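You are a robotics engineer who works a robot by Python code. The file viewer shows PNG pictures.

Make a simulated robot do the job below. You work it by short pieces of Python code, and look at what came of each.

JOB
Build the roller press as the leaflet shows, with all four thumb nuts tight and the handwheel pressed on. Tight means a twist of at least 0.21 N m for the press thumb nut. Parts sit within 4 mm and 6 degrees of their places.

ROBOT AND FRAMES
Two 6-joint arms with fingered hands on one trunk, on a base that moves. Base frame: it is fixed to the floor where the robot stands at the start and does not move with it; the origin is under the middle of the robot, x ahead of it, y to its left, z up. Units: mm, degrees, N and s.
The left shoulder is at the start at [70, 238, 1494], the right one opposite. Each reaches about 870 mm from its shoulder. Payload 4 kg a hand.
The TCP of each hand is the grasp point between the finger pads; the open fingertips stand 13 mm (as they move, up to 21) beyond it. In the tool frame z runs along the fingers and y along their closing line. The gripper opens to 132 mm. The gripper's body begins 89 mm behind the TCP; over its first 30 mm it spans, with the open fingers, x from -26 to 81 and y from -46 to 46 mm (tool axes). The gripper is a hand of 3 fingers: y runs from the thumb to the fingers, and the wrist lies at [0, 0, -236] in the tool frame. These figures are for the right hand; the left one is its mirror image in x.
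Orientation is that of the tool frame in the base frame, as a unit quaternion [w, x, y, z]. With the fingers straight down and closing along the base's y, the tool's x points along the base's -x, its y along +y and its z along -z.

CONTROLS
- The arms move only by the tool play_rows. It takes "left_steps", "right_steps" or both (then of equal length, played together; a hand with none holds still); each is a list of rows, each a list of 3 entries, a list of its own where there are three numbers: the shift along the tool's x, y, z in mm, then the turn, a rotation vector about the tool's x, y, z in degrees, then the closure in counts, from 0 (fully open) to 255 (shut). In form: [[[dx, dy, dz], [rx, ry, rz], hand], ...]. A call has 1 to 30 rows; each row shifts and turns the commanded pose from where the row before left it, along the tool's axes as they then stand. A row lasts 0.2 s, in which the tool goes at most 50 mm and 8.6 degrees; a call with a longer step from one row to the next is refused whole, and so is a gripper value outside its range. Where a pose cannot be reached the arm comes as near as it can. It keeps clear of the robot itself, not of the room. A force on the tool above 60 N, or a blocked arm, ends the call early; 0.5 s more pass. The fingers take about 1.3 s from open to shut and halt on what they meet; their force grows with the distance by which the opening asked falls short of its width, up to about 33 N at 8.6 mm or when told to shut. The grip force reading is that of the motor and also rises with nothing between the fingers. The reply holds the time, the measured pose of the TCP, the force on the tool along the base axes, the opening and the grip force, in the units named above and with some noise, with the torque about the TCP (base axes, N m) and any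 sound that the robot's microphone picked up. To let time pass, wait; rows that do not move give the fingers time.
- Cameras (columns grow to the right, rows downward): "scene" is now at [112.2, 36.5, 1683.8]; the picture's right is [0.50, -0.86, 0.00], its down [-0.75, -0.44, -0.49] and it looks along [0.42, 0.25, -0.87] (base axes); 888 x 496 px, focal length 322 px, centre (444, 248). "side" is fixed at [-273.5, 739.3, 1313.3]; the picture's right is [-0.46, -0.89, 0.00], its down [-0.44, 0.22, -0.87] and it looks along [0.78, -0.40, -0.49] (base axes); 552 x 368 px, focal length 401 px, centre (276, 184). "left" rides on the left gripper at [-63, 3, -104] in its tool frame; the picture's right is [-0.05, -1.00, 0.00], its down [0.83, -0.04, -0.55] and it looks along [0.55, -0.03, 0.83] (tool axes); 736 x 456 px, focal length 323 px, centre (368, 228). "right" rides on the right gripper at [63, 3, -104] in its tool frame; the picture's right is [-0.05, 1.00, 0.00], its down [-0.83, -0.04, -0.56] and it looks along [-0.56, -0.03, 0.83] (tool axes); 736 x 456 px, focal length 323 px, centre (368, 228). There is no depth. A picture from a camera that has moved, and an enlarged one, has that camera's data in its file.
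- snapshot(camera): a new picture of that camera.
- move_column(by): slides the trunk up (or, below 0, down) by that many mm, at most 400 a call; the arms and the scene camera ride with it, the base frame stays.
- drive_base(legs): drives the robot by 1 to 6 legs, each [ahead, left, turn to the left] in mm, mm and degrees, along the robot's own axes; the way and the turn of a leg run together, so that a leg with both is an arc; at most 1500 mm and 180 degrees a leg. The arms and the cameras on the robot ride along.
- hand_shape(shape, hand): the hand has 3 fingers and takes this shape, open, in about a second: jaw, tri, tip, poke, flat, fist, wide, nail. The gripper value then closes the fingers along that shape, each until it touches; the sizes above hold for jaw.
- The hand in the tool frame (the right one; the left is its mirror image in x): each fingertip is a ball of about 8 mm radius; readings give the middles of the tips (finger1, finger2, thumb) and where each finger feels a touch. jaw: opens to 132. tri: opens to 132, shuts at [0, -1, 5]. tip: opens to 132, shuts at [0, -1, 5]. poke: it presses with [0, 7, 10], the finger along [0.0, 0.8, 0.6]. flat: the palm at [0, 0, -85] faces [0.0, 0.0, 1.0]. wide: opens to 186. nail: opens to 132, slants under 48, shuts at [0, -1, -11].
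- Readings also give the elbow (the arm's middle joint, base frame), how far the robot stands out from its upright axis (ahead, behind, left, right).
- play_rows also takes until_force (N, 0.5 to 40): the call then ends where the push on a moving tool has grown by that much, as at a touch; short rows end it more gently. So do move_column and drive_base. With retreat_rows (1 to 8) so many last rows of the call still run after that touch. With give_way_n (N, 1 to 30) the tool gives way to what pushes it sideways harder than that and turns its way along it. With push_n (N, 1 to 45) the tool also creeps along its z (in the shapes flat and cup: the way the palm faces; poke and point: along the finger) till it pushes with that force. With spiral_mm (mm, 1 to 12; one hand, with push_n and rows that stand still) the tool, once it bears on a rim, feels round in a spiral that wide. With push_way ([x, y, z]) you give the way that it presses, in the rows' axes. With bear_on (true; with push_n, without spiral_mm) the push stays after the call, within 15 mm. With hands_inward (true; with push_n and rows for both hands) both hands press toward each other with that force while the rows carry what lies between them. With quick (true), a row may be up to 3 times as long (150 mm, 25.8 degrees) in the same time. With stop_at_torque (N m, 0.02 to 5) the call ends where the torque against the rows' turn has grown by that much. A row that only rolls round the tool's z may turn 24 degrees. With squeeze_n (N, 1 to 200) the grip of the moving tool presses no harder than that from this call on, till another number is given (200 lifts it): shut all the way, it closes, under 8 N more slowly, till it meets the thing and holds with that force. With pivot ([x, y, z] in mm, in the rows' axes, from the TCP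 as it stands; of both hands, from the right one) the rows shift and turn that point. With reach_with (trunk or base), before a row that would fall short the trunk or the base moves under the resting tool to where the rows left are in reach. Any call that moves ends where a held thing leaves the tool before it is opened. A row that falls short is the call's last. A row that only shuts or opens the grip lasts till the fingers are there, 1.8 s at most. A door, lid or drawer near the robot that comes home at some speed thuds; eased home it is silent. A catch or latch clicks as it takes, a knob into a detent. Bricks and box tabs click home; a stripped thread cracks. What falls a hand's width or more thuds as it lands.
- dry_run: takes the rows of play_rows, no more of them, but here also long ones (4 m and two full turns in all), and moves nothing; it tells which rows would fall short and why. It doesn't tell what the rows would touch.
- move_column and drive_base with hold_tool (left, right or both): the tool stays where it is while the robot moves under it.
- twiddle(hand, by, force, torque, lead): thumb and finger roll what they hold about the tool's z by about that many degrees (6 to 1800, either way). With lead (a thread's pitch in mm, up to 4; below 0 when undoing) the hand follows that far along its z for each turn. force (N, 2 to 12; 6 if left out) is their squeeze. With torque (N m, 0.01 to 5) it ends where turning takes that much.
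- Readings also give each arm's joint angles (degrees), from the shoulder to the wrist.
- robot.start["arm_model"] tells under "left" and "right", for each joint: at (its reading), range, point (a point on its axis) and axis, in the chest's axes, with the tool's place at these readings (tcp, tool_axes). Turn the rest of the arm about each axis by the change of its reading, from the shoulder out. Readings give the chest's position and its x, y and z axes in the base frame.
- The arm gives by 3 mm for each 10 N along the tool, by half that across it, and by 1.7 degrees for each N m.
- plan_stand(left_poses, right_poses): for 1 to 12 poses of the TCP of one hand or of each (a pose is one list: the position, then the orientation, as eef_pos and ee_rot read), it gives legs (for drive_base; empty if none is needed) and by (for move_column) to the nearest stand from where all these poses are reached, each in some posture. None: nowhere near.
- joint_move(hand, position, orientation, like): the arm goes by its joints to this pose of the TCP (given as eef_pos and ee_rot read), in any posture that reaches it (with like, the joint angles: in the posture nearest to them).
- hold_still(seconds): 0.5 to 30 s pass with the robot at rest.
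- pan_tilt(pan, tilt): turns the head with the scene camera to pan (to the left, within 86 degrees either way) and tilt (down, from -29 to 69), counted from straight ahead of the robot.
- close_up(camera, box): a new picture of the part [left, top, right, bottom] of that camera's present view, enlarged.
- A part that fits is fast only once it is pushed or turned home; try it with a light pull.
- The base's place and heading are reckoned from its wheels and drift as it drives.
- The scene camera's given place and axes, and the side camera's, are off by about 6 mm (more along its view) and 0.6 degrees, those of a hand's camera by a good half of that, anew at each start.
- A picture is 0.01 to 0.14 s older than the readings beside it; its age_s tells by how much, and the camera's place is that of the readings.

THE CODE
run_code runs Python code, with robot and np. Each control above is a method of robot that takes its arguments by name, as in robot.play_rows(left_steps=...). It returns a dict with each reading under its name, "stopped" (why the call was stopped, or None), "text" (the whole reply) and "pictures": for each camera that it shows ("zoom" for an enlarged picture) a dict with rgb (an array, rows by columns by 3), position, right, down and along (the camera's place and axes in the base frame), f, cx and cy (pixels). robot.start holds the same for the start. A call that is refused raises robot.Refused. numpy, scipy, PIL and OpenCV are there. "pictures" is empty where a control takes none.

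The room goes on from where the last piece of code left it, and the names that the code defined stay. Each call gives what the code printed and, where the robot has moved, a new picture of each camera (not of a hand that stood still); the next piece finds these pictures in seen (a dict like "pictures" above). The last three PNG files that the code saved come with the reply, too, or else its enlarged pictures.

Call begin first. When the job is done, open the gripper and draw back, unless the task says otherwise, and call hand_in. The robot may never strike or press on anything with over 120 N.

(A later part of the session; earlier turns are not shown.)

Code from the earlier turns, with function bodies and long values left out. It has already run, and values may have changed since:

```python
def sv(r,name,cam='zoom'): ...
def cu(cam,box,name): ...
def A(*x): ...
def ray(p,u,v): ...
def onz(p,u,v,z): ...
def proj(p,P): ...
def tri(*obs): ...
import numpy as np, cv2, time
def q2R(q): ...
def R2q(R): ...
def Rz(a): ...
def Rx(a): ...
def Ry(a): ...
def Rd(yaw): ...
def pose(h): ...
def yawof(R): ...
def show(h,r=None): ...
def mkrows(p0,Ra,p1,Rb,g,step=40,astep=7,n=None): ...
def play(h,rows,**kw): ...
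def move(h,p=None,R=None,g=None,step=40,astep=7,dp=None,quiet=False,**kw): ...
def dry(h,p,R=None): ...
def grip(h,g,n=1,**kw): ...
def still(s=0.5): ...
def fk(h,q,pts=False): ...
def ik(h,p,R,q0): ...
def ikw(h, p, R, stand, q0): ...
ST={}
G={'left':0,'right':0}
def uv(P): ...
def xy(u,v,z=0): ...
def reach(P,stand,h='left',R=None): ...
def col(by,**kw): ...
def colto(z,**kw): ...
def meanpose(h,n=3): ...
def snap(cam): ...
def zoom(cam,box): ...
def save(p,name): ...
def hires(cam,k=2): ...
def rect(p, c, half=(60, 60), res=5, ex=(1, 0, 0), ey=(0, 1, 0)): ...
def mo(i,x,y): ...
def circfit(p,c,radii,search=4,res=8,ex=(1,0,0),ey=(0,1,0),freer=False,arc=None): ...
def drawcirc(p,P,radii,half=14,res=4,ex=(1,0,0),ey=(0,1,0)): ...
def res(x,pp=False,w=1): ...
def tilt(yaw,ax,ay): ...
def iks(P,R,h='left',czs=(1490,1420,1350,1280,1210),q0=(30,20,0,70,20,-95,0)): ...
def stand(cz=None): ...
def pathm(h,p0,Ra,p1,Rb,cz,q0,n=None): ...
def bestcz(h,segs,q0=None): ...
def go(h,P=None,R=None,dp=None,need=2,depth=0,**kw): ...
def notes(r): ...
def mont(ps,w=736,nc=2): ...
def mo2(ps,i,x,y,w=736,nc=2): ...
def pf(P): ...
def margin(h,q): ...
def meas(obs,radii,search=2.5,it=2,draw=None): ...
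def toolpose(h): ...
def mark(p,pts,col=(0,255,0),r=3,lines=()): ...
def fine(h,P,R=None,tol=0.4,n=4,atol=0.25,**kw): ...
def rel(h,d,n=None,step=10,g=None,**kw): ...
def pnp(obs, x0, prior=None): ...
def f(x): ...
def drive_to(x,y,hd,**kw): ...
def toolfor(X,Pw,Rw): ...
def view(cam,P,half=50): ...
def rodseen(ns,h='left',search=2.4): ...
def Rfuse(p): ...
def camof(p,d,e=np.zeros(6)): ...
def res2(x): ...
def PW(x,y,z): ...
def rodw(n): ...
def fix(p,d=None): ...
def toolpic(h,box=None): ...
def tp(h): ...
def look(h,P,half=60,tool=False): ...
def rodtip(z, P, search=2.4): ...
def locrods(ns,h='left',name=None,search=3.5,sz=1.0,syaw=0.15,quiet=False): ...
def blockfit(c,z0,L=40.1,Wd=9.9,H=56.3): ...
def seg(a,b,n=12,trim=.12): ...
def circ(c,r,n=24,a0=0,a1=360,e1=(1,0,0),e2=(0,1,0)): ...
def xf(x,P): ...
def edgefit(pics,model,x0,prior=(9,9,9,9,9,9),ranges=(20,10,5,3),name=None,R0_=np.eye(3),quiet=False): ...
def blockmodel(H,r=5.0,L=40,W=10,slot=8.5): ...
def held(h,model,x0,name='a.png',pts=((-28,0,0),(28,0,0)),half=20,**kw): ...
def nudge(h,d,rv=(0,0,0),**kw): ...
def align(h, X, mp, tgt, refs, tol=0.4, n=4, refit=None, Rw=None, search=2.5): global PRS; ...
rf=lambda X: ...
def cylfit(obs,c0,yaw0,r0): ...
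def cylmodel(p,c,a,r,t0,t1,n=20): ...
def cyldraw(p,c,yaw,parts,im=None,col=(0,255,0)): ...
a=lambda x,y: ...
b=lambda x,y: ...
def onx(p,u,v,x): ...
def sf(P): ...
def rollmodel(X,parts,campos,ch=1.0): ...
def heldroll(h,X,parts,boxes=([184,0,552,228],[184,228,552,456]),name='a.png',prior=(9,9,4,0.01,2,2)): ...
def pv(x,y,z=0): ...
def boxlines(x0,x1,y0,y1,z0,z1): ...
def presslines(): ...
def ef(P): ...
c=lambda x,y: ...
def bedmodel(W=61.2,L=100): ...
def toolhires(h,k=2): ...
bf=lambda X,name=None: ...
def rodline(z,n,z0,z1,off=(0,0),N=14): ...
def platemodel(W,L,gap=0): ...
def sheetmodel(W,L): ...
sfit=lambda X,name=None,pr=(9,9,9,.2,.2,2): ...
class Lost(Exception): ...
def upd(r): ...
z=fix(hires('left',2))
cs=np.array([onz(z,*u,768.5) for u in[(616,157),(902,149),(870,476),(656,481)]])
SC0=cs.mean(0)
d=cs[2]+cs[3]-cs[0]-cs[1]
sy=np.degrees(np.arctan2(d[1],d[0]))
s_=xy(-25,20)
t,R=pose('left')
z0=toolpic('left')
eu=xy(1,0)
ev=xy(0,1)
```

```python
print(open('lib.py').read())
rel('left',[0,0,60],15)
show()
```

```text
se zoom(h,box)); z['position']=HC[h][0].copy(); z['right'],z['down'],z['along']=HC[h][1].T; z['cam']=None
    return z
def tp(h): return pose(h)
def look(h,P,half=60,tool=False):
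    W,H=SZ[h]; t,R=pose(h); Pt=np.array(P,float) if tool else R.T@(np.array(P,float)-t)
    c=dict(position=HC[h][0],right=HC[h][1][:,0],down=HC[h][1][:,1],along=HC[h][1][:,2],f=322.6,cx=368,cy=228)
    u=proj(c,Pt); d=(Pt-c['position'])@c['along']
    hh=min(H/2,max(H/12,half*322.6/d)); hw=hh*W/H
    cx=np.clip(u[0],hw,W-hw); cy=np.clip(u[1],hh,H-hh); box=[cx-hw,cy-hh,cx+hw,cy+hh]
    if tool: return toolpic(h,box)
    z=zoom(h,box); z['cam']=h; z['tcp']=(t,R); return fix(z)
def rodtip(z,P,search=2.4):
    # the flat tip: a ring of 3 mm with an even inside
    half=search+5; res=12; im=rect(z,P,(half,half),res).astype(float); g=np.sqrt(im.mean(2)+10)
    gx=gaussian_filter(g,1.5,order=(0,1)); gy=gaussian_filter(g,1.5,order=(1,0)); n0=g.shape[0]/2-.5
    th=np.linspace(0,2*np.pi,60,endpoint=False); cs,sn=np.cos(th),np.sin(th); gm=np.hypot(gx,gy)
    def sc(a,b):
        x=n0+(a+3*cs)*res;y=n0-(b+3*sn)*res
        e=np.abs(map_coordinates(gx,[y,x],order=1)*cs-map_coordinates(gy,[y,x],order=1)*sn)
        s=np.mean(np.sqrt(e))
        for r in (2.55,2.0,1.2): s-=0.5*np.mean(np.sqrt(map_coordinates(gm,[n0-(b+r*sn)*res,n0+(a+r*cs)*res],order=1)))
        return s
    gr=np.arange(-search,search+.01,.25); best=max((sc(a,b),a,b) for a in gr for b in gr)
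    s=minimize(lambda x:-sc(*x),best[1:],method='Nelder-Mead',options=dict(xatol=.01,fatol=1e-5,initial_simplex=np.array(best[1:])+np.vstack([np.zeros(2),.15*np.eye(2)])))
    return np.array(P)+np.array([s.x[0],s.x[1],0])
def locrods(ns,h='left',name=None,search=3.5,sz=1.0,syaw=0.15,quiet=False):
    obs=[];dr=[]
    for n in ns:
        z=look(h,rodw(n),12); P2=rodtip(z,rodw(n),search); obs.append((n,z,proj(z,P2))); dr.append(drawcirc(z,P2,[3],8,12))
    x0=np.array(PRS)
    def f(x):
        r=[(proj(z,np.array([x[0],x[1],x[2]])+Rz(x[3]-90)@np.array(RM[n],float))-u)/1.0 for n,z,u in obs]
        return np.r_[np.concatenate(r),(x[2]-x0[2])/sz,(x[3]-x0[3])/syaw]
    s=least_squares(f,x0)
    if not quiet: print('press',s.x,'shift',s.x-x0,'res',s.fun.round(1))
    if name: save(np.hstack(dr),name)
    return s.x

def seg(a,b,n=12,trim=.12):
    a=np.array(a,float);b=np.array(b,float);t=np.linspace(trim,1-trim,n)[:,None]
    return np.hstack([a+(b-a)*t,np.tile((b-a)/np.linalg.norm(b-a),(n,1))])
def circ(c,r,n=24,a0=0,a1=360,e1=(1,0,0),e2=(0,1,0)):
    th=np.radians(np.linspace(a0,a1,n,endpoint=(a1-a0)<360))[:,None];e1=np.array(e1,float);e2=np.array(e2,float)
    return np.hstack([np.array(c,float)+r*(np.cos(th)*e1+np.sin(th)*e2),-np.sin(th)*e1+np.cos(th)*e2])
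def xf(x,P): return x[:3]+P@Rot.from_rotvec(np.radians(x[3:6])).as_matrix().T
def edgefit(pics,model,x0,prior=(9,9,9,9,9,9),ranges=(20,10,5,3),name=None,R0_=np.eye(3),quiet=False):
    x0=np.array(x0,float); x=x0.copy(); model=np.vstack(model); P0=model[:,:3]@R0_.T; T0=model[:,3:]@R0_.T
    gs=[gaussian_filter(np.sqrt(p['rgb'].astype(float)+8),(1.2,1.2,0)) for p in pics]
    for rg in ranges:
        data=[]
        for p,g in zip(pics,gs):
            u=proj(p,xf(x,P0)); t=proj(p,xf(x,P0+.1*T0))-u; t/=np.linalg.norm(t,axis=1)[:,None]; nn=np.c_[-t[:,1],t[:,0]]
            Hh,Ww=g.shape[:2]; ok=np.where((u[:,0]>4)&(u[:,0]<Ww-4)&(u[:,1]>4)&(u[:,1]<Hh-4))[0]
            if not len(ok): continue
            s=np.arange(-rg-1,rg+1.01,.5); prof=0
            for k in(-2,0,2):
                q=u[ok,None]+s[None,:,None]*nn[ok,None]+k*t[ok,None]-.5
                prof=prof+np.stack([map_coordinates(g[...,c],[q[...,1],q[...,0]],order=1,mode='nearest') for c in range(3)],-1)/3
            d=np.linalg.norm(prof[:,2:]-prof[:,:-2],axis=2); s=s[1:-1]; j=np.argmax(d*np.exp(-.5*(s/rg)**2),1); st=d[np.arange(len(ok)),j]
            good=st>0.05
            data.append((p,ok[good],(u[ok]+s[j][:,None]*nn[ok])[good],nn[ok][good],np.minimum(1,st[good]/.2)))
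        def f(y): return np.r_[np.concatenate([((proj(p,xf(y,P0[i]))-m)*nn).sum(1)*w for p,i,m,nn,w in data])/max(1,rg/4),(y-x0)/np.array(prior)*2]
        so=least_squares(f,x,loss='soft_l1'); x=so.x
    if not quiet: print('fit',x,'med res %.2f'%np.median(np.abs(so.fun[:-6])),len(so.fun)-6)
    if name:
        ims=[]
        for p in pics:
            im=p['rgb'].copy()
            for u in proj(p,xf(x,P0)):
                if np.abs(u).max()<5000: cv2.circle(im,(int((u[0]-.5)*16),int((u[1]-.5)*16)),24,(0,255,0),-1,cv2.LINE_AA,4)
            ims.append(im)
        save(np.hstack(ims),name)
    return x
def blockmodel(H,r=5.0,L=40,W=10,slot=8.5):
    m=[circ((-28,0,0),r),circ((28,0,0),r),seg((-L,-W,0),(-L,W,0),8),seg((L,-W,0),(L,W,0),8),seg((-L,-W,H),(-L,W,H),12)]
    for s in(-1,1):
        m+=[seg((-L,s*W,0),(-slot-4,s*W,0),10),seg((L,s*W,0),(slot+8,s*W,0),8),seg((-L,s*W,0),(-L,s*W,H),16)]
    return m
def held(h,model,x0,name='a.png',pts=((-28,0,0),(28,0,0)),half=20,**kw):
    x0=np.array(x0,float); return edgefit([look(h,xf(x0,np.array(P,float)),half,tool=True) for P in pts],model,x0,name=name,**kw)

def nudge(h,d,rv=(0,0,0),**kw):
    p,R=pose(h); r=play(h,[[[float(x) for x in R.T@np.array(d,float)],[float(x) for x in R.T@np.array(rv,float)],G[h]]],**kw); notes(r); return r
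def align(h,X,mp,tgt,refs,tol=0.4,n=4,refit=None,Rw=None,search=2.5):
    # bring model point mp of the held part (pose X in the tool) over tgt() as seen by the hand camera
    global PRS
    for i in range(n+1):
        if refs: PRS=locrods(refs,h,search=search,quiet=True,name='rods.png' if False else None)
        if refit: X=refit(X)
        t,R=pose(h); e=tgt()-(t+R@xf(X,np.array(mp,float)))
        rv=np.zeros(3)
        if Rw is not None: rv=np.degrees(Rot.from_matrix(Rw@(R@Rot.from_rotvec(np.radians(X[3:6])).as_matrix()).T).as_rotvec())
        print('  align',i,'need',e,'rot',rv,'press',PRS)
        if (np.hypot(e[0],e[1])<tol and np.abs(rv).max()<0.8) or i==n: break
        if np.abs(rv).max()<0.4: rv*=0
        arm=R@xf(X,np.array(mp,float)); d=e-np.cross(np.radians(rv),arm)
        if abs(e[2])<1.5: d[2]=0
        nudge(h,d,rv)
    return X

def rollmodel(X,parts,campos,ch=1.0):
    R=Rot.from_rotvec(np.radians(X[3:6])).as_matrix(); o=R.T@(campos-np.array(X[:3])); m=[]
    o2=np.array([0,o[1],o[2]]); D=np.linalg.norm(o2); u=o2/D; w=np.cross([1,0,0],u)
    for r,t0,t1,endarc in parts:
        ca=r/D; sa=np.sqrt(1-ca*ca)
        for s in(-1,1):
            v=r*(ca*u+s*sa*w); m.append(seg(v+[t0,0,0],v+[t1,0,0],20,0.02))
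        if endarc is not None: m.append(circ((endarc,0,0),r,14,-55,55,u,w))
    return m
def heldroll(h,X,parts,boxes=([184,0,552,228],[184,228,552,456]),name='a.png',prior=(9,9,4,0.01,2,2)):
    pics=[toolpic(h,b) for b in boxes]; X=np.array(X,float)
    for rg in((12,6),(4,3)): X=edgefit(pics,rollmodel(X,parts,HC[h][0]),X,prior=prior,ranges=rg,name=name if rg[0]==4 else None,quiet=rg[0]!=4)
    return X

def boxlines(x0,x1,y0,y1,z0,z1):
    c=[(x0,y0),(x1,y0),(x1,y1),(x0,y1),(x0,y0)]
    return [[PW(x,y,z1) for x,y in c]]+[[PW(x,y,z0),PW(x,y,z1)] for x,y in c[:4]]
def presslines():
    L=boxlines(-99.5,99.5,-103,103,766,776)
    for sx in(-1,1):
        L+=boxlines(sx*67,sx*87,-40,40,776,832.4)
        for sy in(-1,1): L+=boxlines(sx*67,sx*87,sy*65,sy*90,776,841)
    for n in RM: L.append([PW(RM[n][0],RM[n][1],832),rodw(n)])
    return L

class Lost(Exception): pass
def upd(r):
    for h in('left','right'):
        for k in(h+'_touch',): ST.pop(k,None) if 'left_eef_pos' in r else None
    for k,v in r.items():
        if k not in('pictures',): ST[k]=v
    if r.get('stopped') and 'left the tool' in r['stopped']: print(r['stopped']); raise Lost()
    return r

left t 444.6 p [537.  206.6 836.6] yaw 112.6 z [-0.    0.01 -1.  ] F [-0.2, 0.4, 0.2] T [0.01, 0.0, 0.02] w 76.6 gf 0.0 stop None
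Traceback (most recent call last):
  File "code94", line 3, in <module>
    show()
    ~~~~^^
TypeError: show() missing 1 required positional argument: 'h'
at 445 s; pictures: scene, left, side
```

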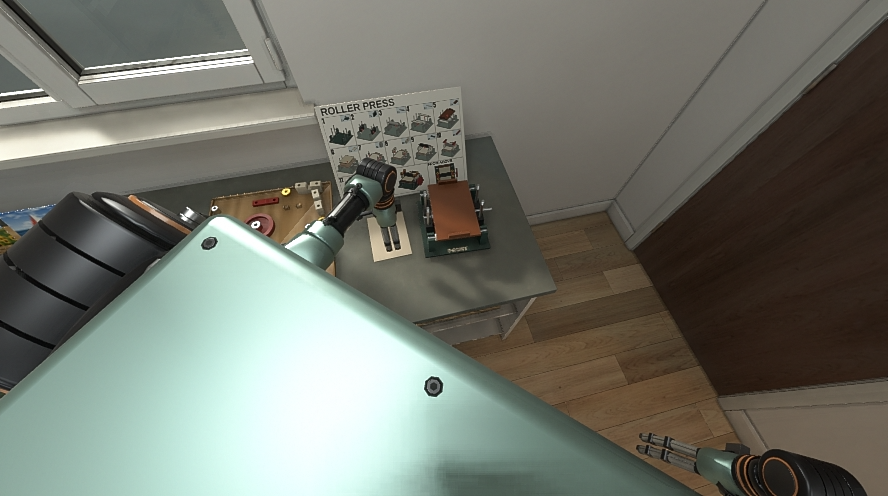

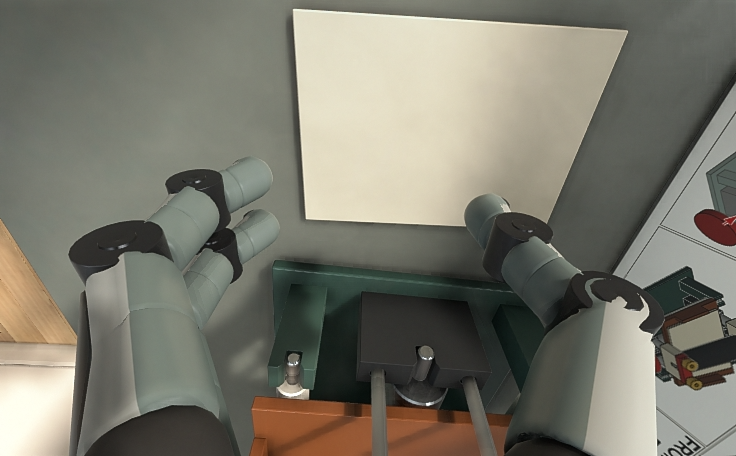

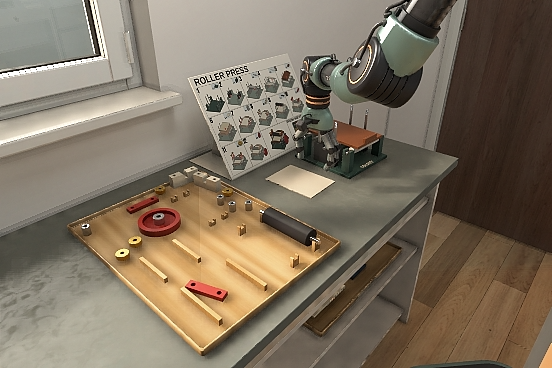

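```python
SC=np.array([570.9,230.1,764.5])
go('left',[SC[0],SC[1],930],Rd(112.6))
go('left',[SC[0],SC[1],930],Rd(202.5))
r=upd(robot.hand_shape(shape='nail',hand='left')); G['left']=0
print(r['text'])
grip('left',30)
print({k:v for k,v in ST.items() if 'left' in k})
save(hires('left',2),'a.png')
grip('left',200)
print({k:v for k,v in ST.items() if 'left' in k})
save(hires('left',2),'b.png')
```

```text
left t 445.5 p [568.  229.9 928.5] yaw 112.6 z [-0. -0. -1.] F [0.6, -0.2, -0.3] T [-0.01, -0.04, -0.01] w 76.5 gf 0.0 stop None
left t 448.5 p [572.2 231.4 929.6] yaw -157.3 z [ 0. -0. -1.] F [-0.1, 0.0, 0.3] T [0.02, 0.01, -0.03] w 76.5 gf 0.0 stop None
t: 449.4
left_eef_pos: [572.2, 231.4, 929.6]
left_ee_rot: [0.001, 0.981, 0.195, 0.001]
left_wrist_force: [-0.7, 0.4, 0.6]
left_ft_torque: [0.02, -0.03, 0.01]
left_width: 131.2
left_grip_force: 0.0
left_shape: nail
left_fingertips: [[-11.7, 72.6, 5.1], [11.8, 74.1, 4.8], [0.1, -72.4, 5.9]]
left_joint angles: [12.3, 29.9, 0.0, 81.1, 29.3, -94.4, -49.9]
left_elbow: [265.5, 313.5, 1167.4]
right_eef_pos: [82.2, -470.3, 891.8]
right_ee_rot: [-0.001, 0.191, 0.982, -0.001]
right_wrist_force: [0.1, 0.0, -1.0]
right_ft_torque: [-0.01, -0.01, 0.01]
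right_width: 132.1
right_grip_force: 0.1
right_shape: jaw
right_fingertips: [[11.8, 73.6, 4.8], [-11.5, 73.9, 4.7], [0.6, -74.8, 3.9]]
right_joint angles: [-28.9, 44.3, 0.0, 112.2, 38.7, -77.9, -74.3]
right_elbow: [-215.8, -419.9, 1220.1]
trunk travel left (down, up): [-879.0, 61.0]
robot x, y, heading: [-31.8, 5.0, -22.1]
stands out: [547.0, 267.0, 503.0, 537.0]
chest position: [-29.4, 4.7, 1433.2]
chest axes: [[0.9273, -0.3743, -0.0015], [0.3743, 0.9273, 0.0001], [0.0013, -0.0006, 1.0]]
head pan, tilt: [30.2, 60.7]
left t 450.7 p [572.2 231.4 929.7] yaw -157.5 z [ 0. -0. -1.] F [-0.9, -0.4, 0.3] T [-0.03, -0.01, -0.01] w 114.1 gf 0.0 stop None
{'left_eef_pos': [572.2, 231.4, 929.7], 'left_ee_rot': [0.001, 0.981, 0.195, 0.001], 'left_wrist_force': [-0.9, -0.4, 0.3], 'left_ft_torque': [-0.03, -0.01, -0.01], 'left_width': 114.1, 'left_grip_force': 0.0, 'left_shape': 'nail', 'left_fingertips': [[-11.7, 64.0, 6.1], [12.1, 64.4, 5.9], [0.7, -65.1, 5.0]], 'left_joint angles': [12.3, 29.9, 0.0, 81.1, 29.3, -94.4, -49.9], 'left_elbow': [265.5, 313.5, 1167.4], 'trunk travel left (down, up)': [-879.0, 61.0], 'left_mean force': [0.35, -0.02, 0.01], "left joints allow a turn about the tool's z of": [120.0, -220.0], 'left hand out of reach, approached as far as the arm can': 'row 1', 'stopped in row 11 (left hand)': "the force on the tool changed by as much as was asked; the commanded pose now lies on the row's line, as far along as the tool got", 'stopped in row 12 (left hand)': "the force on the tool changed by as much as was asked; the commanded pose now lies on the row's line, as far along as the tool got", 'stopped in row 10 (left hand)': "the force on the tool changed by as much as was asked; the commanded pose now lies on the row's line, as far along as the tool got", 'stopped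 in row 22 (left hand)': "the force on the tool changed by as much as was asked; the commanded pose now lies on the row's line, as far along as the tool got", 'stopped in row 8 (left hand)': "the force on the tool changed by as much as was asked; the commanded pose now lies on the row's line, as far along as the tool got", 'stopped in row 20 (left hand)': "the force on the tool changed by as much as was asked; the commanded pose now lies on the row's line, as far along as the tool got"}
left t 452.7 p [572.2 231.4 929.6] yaw -157.5 z [ 0. -0. -1.] F [0.8, -0.1, -0.5] T [0.0, 0.03, -0.01] w 30.7 gf 0.1 stop None
{'left_eef_pos': [572.2, 231.4, 929.6], 'left_ee_rot': [0.001, 0.981, 0.195, 0.001], 'left_wrist_force': [0.8, -0.1, -0.5], 'left_ft_torque': [0.0, 0.03, -0.01], 'left_width': 30.7, 'left_grip_force': 0.1, 'left_shape': 'nail', 'left_fingertips': [[-12.3, 24.1, -9.6], [12.5, 23.1, -9.3], [0.2, -24.2, -12.3]], 'left_joint angles': [12.3, 29.9, 0.0, 81.1, 29.3, -94.4, -49.9], 'left_elbow': [265.5, 313.5, 1167.4], 'trunk travel left (down, up)': [-879.0, 61.0], 'left_mean force': [-0.1, 0.02, 0.04], "left joints allow a turn about the tool's z of": [120.0, -220.0], 'left hand out of reach, approached as far as the arm can': 'row 1', 'stopped in row 11 (left hand)': "the force on the tool changed by as much as was asked; the commanded pose now lies on the row's line, as far along as the tool got", 'stopped in row 12 (left hand)': "the force on the tool changed by as much as was asked; the commanded pose now lies on the row's line, as far along as the tool got", 'stopped in row 10 (left hand)': "the force on the tool changed by as much as was asked; the commanded pose now lies on the row's line, as far along as the tool got", 'stopped in row 22 (left hand)': "the force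 on the tool changed by as much as was asked; the commanded pose now lies on the row's line, as far along as the tool got", 'stopped in row 8 (left hand)': "the force on the tool changed by as much as was asked; the commanded pose now lies on the row's line, as far along as the tool got", 'stopped in row 20 (left hand)': "the force on the tool changed by as much as was asked; the commanded pose now lies on the row's line, as far along as the tool got"}
at 453 s; pictures: scene, left, side, a.png, b.png
```

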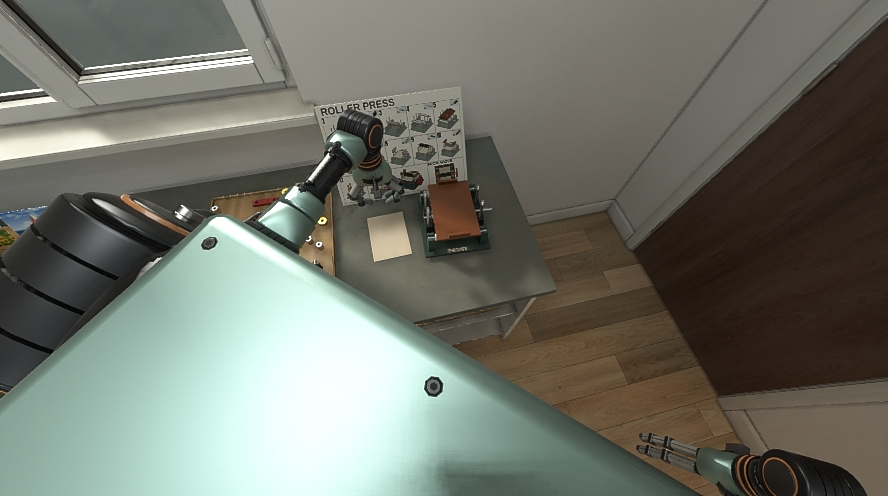

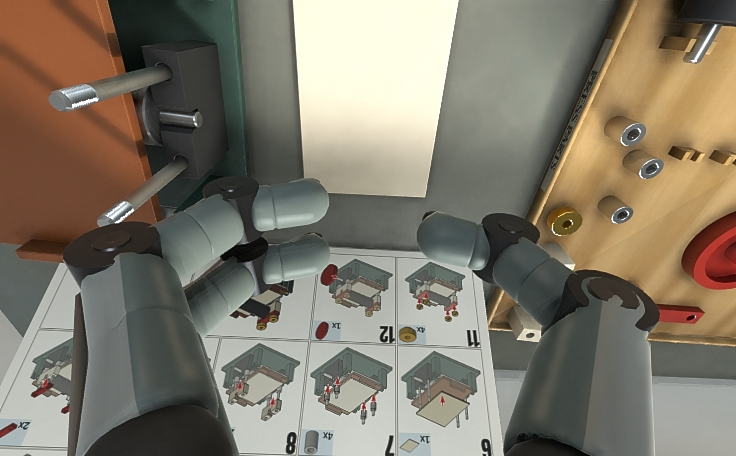

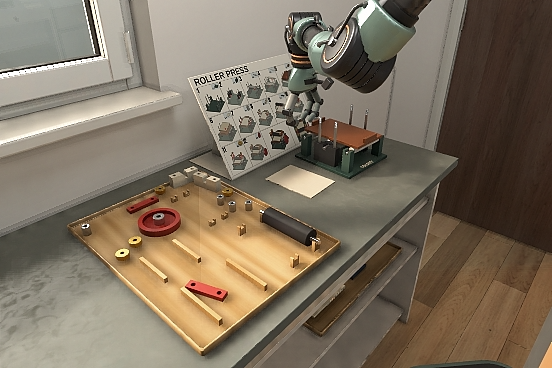

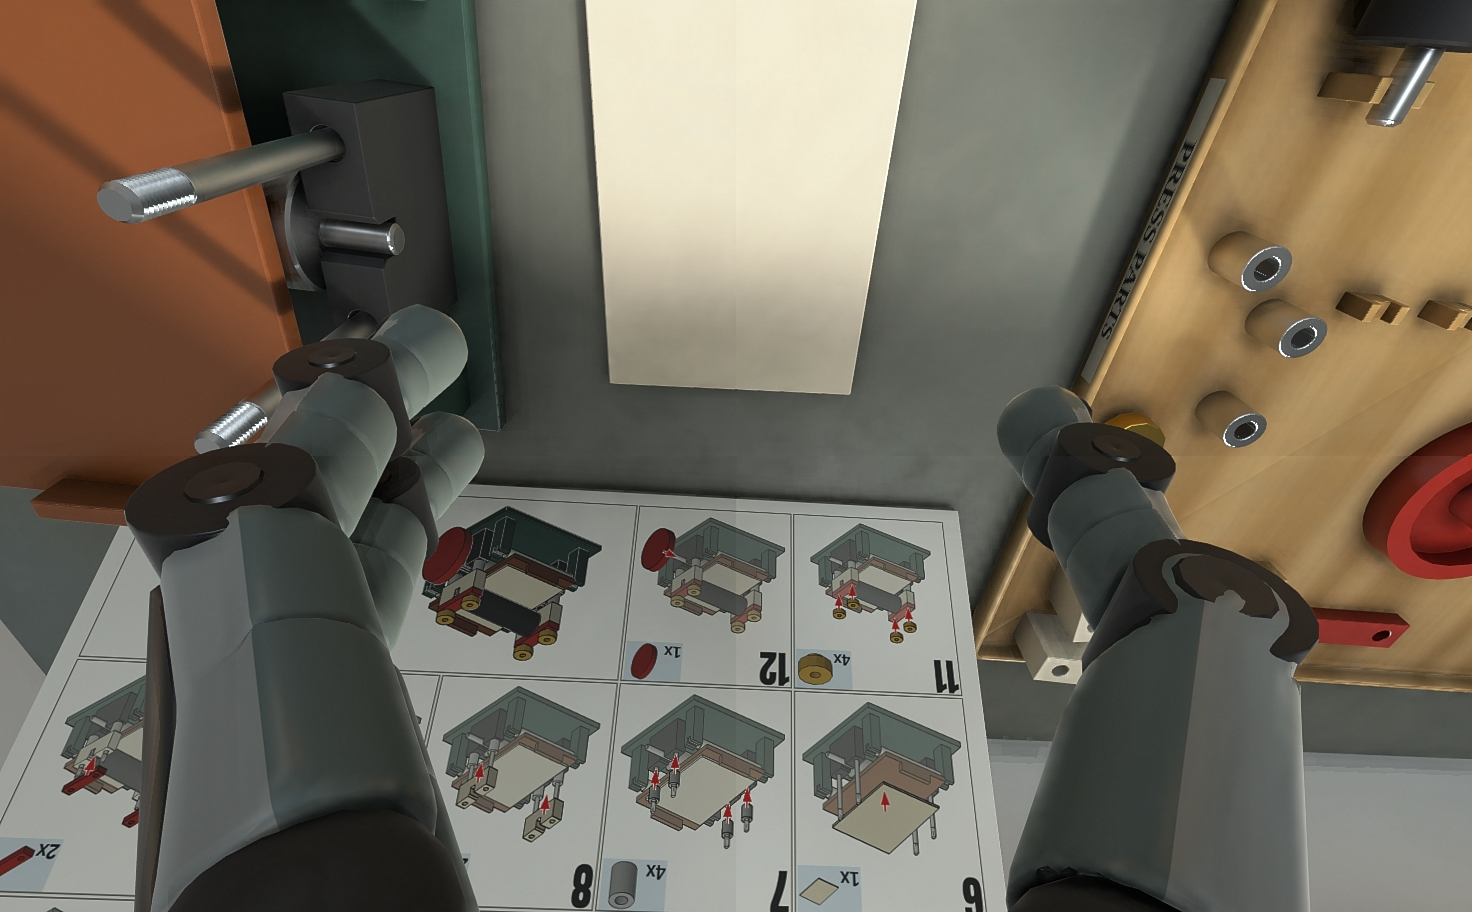

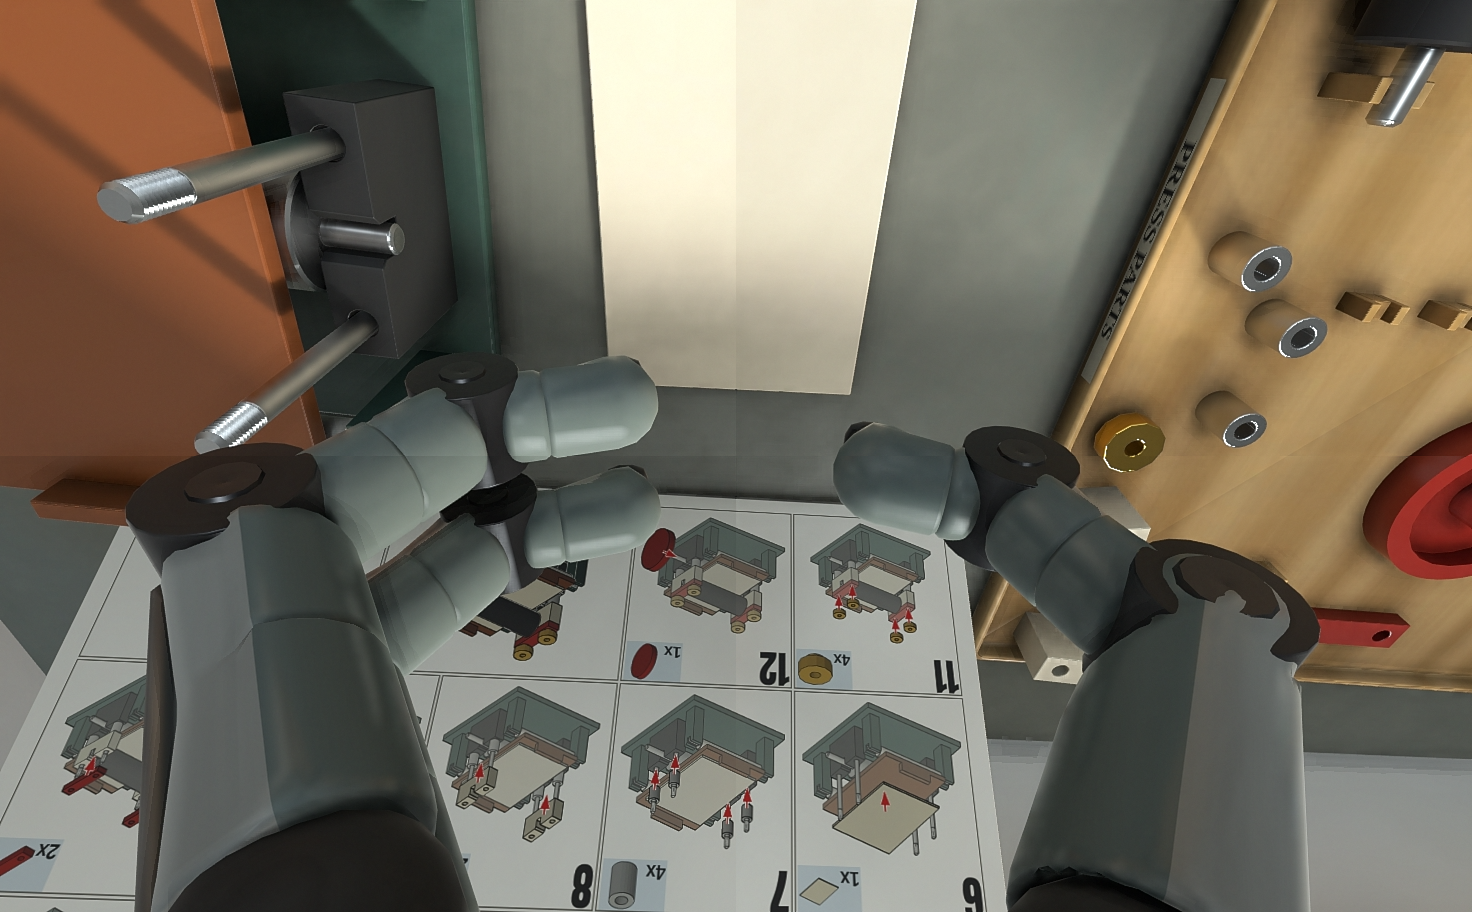

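```python
r=upd(robot.hand_shape(shape='jaw',hand='left')); G['left']=0
for k in list(ST):
    if k.startswith('stopped in') or 'out of reach' in k: ST.pop(k)
import inspect
go('left',[SC[0],SC[1],830],Rd(202.5))
fine('left',[SC[0],SC[1],830],Rd(202.5))
p=hires('left',2); p=fix(p)
def sheetlines(c,yaw,W=114,L=159):
    R=Rz(yaw); return [[np.array(c)+R@np.array([a*L/2,b*W/2,0]) for a,b in[(-1,-1),(1,-1),(1,1),(-1,1),(-1,-1)]]]
save(mark(p,[],lines=sheetlines(SC,22.5)),'a.png')
print(ST['left_fingertips'])
```

```text
left t 454.7 p [573.1 228.5 832.1] yaw -157.5 z [ 0. -0. -1.] F [0.2, -0.4, 0.3] T [0.01, -0.01, 0.02] w 131.3 gf 0.0 stop None
left fine 4 at [571.1 231.6 830.9] err [0.2 1.5 0.9] aerr 0.01 F [0.3, 0.9, -0.5]
[[-13.1, 74.4, 5.0], [11.8, 74.3, 4.9], [0.5, -75.1, 3.8]]
at 457 s; pictures: scene, left, side, a.png
```

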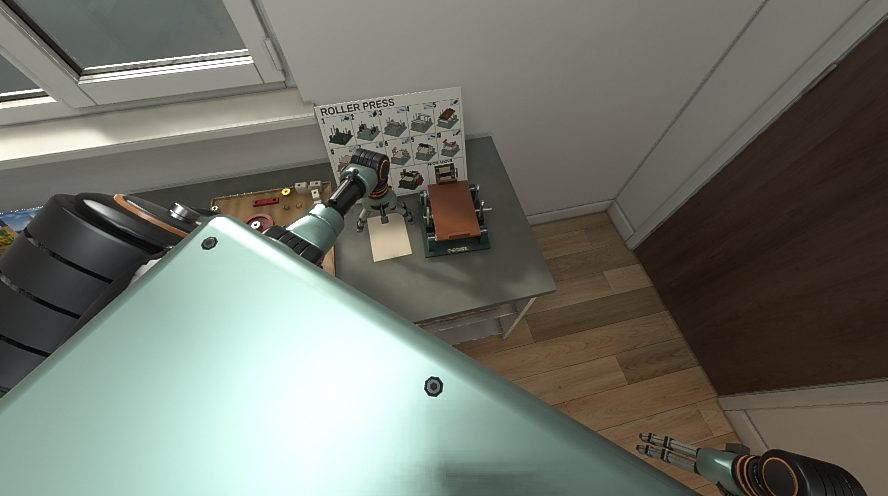

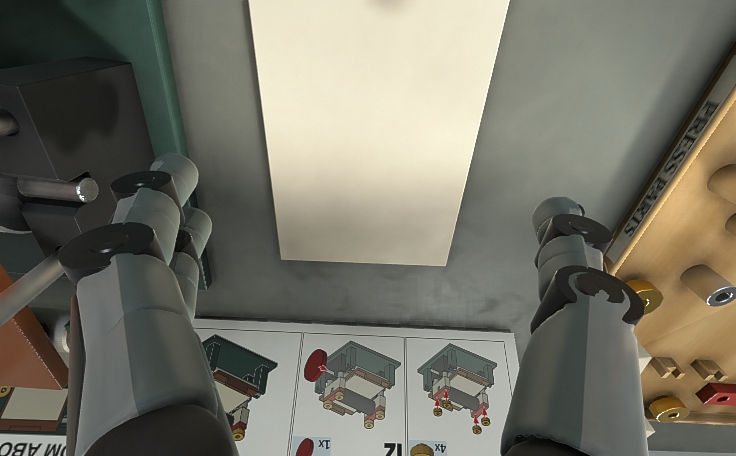

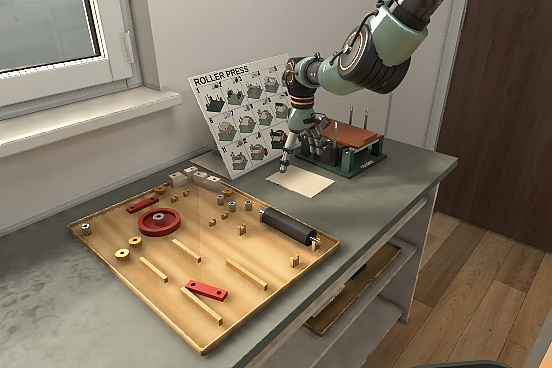

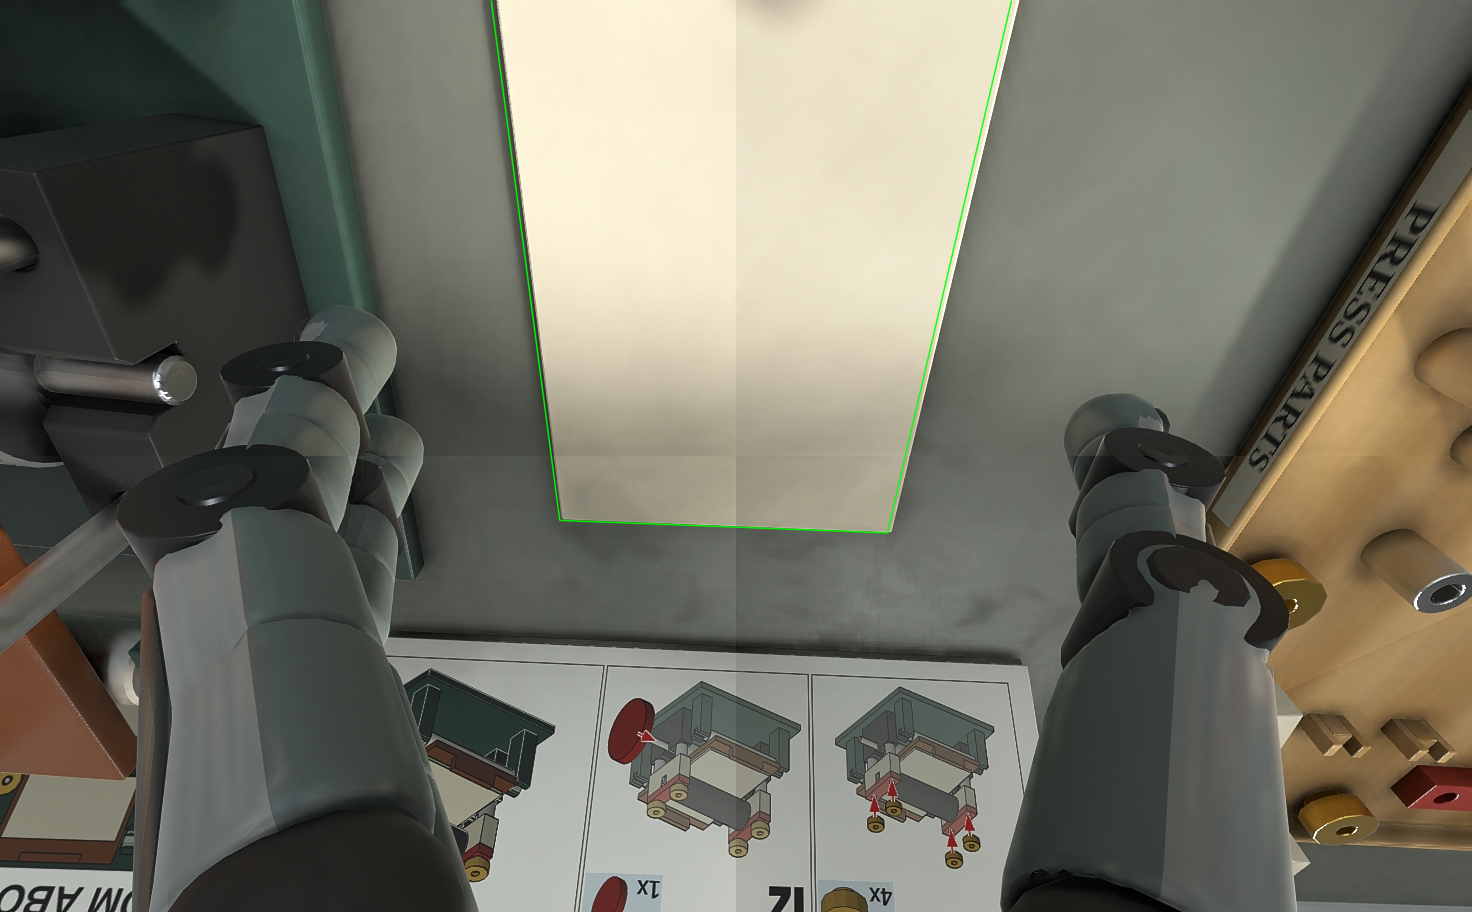

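```python
SC=SC+1.3*np.array([ev[0],ev[1],0])
Rg=Rd(202.5)@Rx(-0.4)
print((Rg@np.array([0,66,6]))[2],(Rg@np.array([0,-66,5]))[2])
Rg=Rd(202.5)@Rx(0.4) if (Rg@np.array([0,66,6]))[2]<(Rd(202.5)@np.array([0,66,6]))[2] else Rg
print((Rg@np.array([0,66,6]))[2],(Rg@np.array([0,-66,5]))[2])
move('left',[SC[0],SC[1],786],Rg,step=20)
fine('left',[SC[0],SC[1],786],Rg)
grip('left',10)
r=rel('left',[0,0,-16],1.5,until_force=2.5)
print(ST['left_fingertips'],ST.get('left_touch'))
```

```text
-5.539090604566907 -5.460641333192437
-5.539090604566907 -5.460641333192437
left t 458.0 p [571.3 230.5 786.7] yaw -157.5 z [-0.   -0.01 -1.  ] F [1.1, 0.2, 0.4] T [-0.03, -0.01, 0.01] w 131.3 gf 0.1 stop None
left fine 4 at [569.5 233.5 787.2] err [-0.93  2.19  1.2 ] aerr 0.40 F [-0.3, 0.4, 0.4]
left t 461.4 p [569.5 233.1 787.2] yaw -157.9 z [-0.   -0.01 -1.  ] F [0.3, 0.4, 0.4] T [-0.01, 0.03, -0.03] w 125.2 gf 0.1 stop None
Traceback (most recent call last):
  File "code99", line 9, in <module>
    r=rel('left',[0,0,-16],1.5,until_force=2.5)
TypeError: 'float' object cannot be interpreted as an integer
at 461 s; pictures: scene, left, side
```

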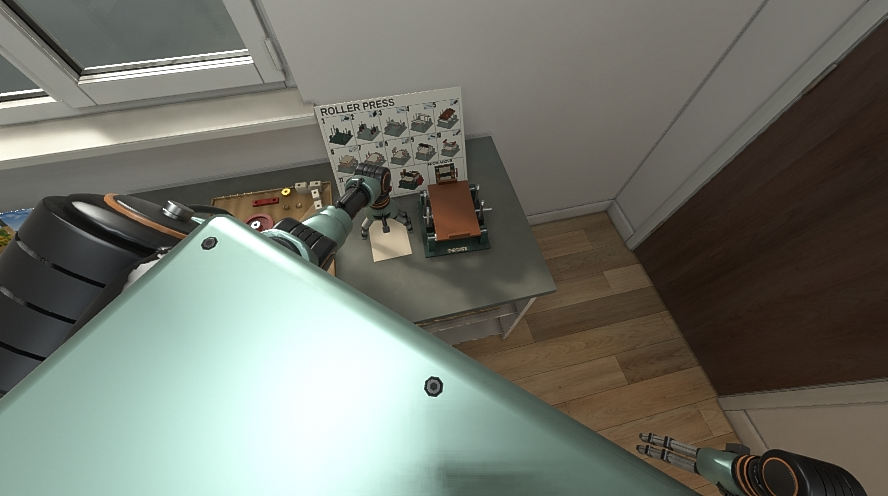

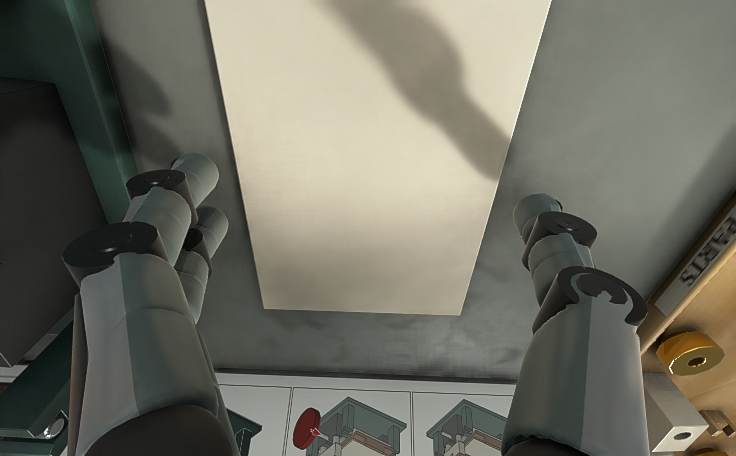

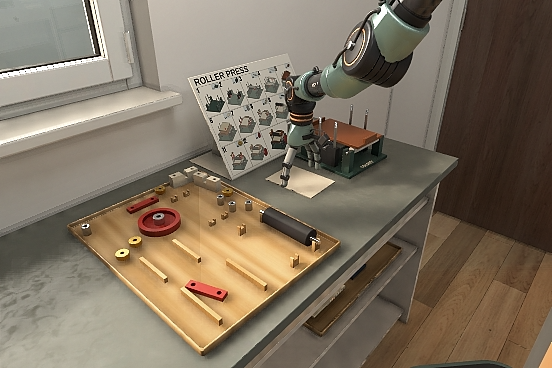

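```python
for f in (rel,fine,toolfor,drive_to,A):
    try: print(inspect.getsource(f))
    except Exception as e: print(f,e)
r=col(-16,until_force=2.5); show('left')
print(ST['left_fingertips'],ST.get('left_touch'))
```

```text
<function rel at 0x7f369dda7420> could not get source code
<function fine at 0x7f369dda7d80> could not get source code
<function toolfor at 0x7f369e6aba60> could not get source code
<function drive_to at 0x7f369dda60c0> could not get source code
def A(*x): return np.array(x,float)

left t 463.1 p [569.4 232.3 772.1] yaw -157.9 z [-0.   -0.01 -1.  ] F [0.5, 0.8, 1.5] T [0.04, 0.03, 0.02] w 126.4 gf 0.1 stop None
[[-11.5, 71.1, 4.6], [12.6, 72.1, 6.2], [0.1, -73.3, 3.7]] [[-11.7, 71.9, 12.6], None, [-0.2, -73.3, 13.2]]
at 463 s; pictures: scene, right, left, side
```

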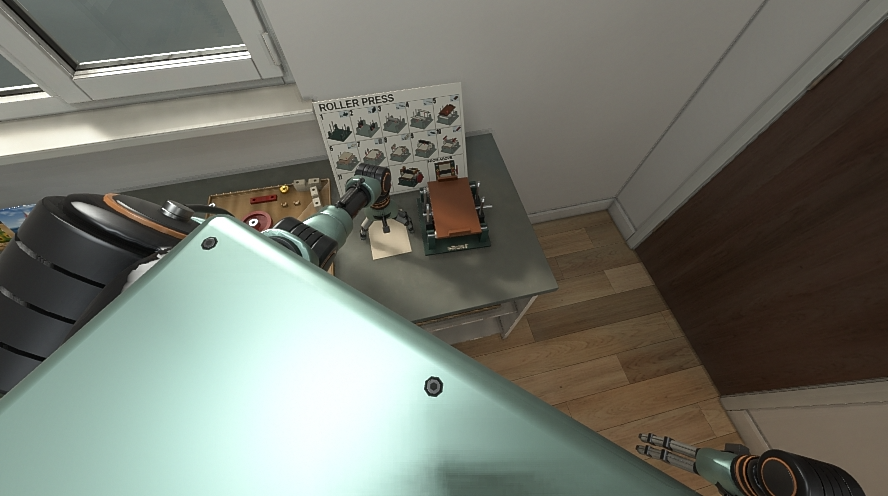

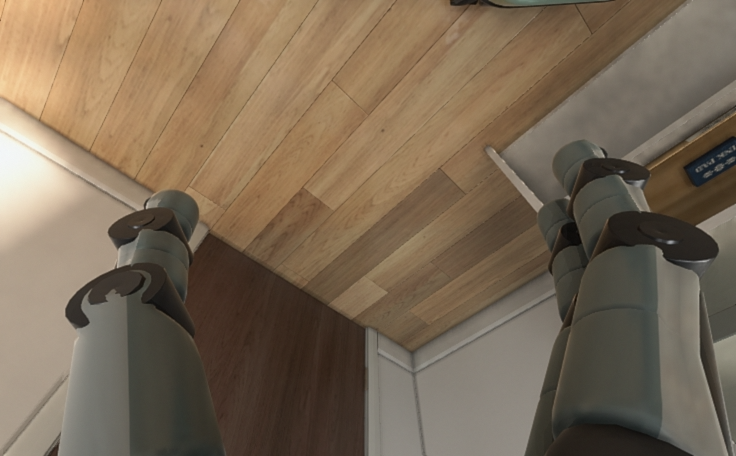

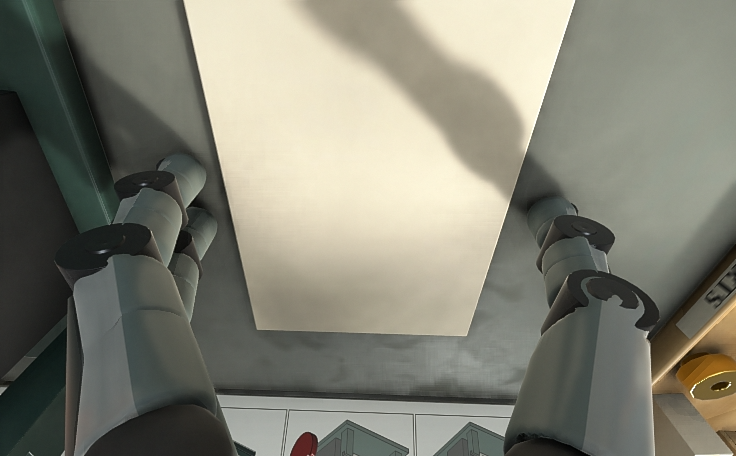

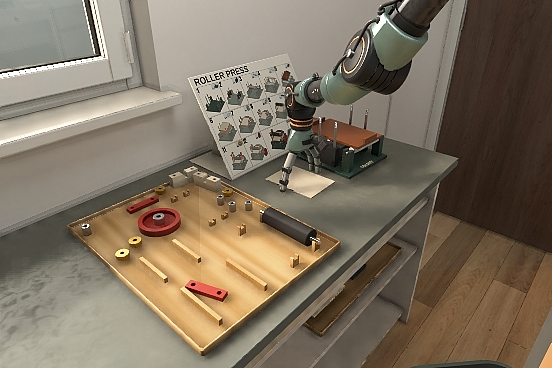

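```python
def st():
    print('  t',ST['t'],'w',ST['left_width'],'gf',ST['left_grip_force'],'z',ST['left_eef_pos'][2],'F',ST['left_wrist_force'],'tips',ST['left_fingertips'],'touch',ST.get('left_touch'))
try:
    r=play('left',[[[0,0,0],[0,0,0],255]],squeeze_n=4); notes(r); st()
    r=play('left',[[[0,0,-2.5],[0,0,0],255]]*2); notes(r); st()
    save(snap('left'),'a.png')
    for i in range(8):
        still(1.0); st()
except Lost: print('lost'); st()
```

```text
t 463.8 w 114.8 gf 0.2 z 772.3 F [-0.7, -0.9, 2.0] tips [[-12.3, 64.4, 4.5], [12.9, 64.2, 5.2], [0.5, -67.3, 3.8]] touch [[-10.5, 68.2, 12.5], [12.7, 68.8, 12.2], [2.0, -71.2, 12.8]]
  t 465.0 w 101.8 gf 4.2 z 776.8 F [-0.9, -0.1, 1.9] tips [[-12.2, 56.0, 5.8], [11.2, 56.0, 6.7], [-0.2, -60.8, 4.6]] touch [[-11.3, 55.7, 12.4], [12.5, 55.0, 12.8], [-0.2, -59.0, 12.1]]
  t 466.0 w 90.5 gf 3.8 z 776.5 F [0.3, -0.1, 1.4] tips [[-10.7, 52.4, 5.1], [12.1, 51.0, 5.1], [-0.5, -54.9, 4.9]] touch [[-15.4, 53.9, 14.1], [9.8, 54.5, 13.6], [0.1, -55.2, 12.4]]
  t 467.0 w 90.5 gf 3.9 z 776.5 F [-0.7, -0.5, 1.9] tips [[-10.7, 52.4, 5.1], [12.1, 51.0, 5.1], [-0.5, -54.9, 4.9]] touch [[-14.8, 54.2, 15.1], [8.7, 53.8, 14.4], [0.3, -54.1, 11.9]]
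  t 468.0 w 90.5 gf 3.5 z 776.5 F [0.6, -0.6, 1.5] tips [[-10.7, 52.4, 5.1], [12.1, 51.0, 5.1], [-0.5, -54.9, 4.9]] touch [[-14.7, 54.1, 14.1], [9.1, 54.0, 13.8], [0.0, -54.5, 12.0]]
  t 469.0 w 90.5 gf 3.8 z 776.5 F [0.4, -1.1, 1.0] tips [[-10.7, 52.4, 5.1], [12.1, 51.0, 5.1], [-0.5, -54.9, 4.9]] touch [[-15.0, 54.0, 14.6], [8.6, 53.8, 14.6], [0.0, -55.2, 12.8]]
  t 470.0 w 90.5 gf 3.9 z 776.5 F [1.0, -1.0, 1.7] tips [[-10.7, 52.4, 5.1], [12.1, 51.0, 5.1], [-0.5, -54.9, 4.9]] touch [[-15.1, 54.1, 14.0], [9.3, 53.9, 13.4], [0.6, -54.5, 12.2]]
  t 471.0 w 90.5 gf 3.8 z 776.5 F [0.3, -0.9, 2.0] tips [[-10.7, 52.4, 5.1], [12.1, 51.0, 5.1], [-0.5, -54.9, 4.9]] touch [[-15.3, 54.0, 14.0], [9.2, 54.0, 13.3], [0.1, -54.2, 11.4]]
  t 472.0 w 90.5 gf 3.2 z 776.5 F [-0.9, -0.3, 1.6] tips [[-10.7, 52.4, 5.1], [12.1, 51.0, 5.1], [-0.5, -54.9, 4.9]] touch [[-15.1, 54.1, 13.8], [8.5, 54.0, 13.8], [0.5, -55.0, 12.3]]
  t 473.0 w 90.5 gf 4.1 z 776.5 F [0.2, -0.8, 1.7] tips [[-10.7, 52.4, 5.1], [12.1, 51.0, 5.1], [-0.5, -54.9, 4.9]] touch [[-14.7, 54.4, 14.1], [9.1, 53.8, 13.8], [0.4, -54.5, 11.6]]
at 473 s; pictures: scene, left, side, a.png
```

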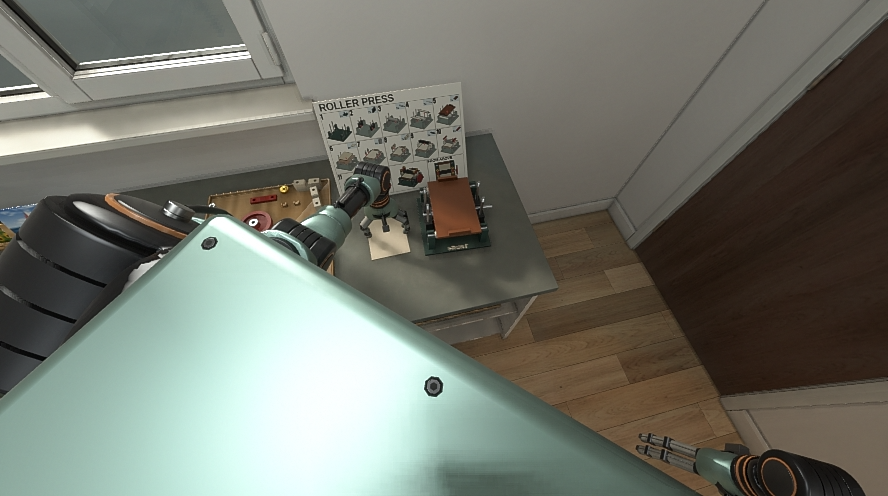

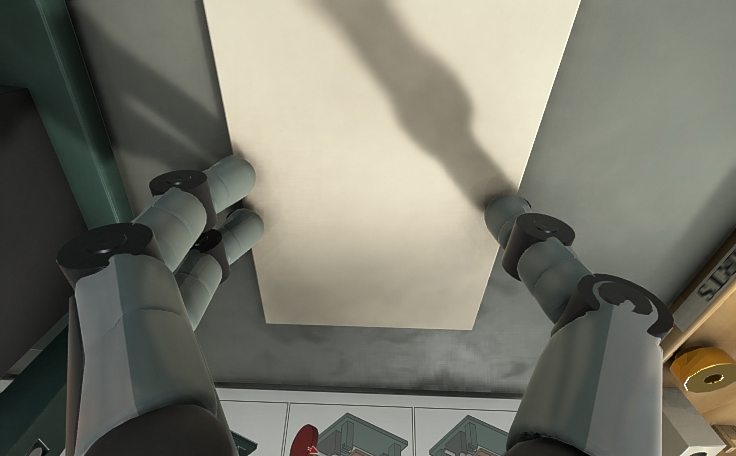

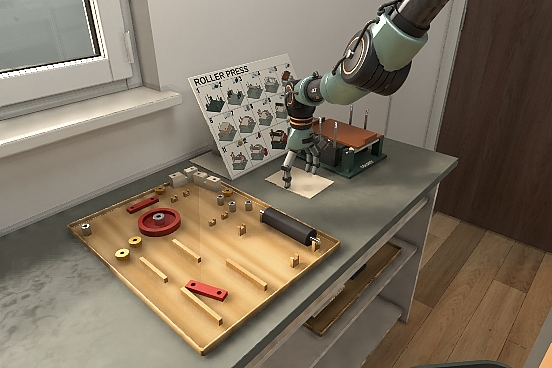

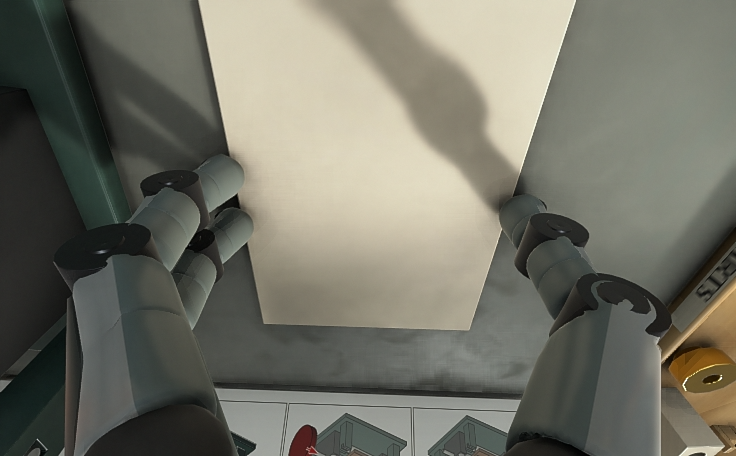

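```python
r=play('left',[[[0,0,-6],[0,0,0],255]]); 
grip('left',10)
p=fix(snap('left'))
SCm=edgefit([p],[seg((-70,s*57,0),(-15,s*57,0),10) for s in(-1,1)]+[seg((40,s*57,0),(79.5,s*57,0),8) for s in(-1,1)]+[seg((79.5,-50,0),(79.5,50,0),14)],[SC[0],SC[1],763.8,0,0,0],prior=(9,9,.1,.01,.01,5),R0_=Rz(22.5),name='b.png',ranges=(10,5,3))
t,R=pose('left'); print('sheet in tool',R.T@(SCm[:3]-t))
r=col(773.4-t[2]); show('left'); st()
```

```text
stopped in row 1 (left hand): the held thing left the tool; the commanded pose is now the measured one
Traceback (most recent call last):
  File "code102", line 1, in <module>
    r=play('left',[[[0,0,-6],[0,0,0],255]]);
Lost
at 474 s; pictures: scene, left, side
```

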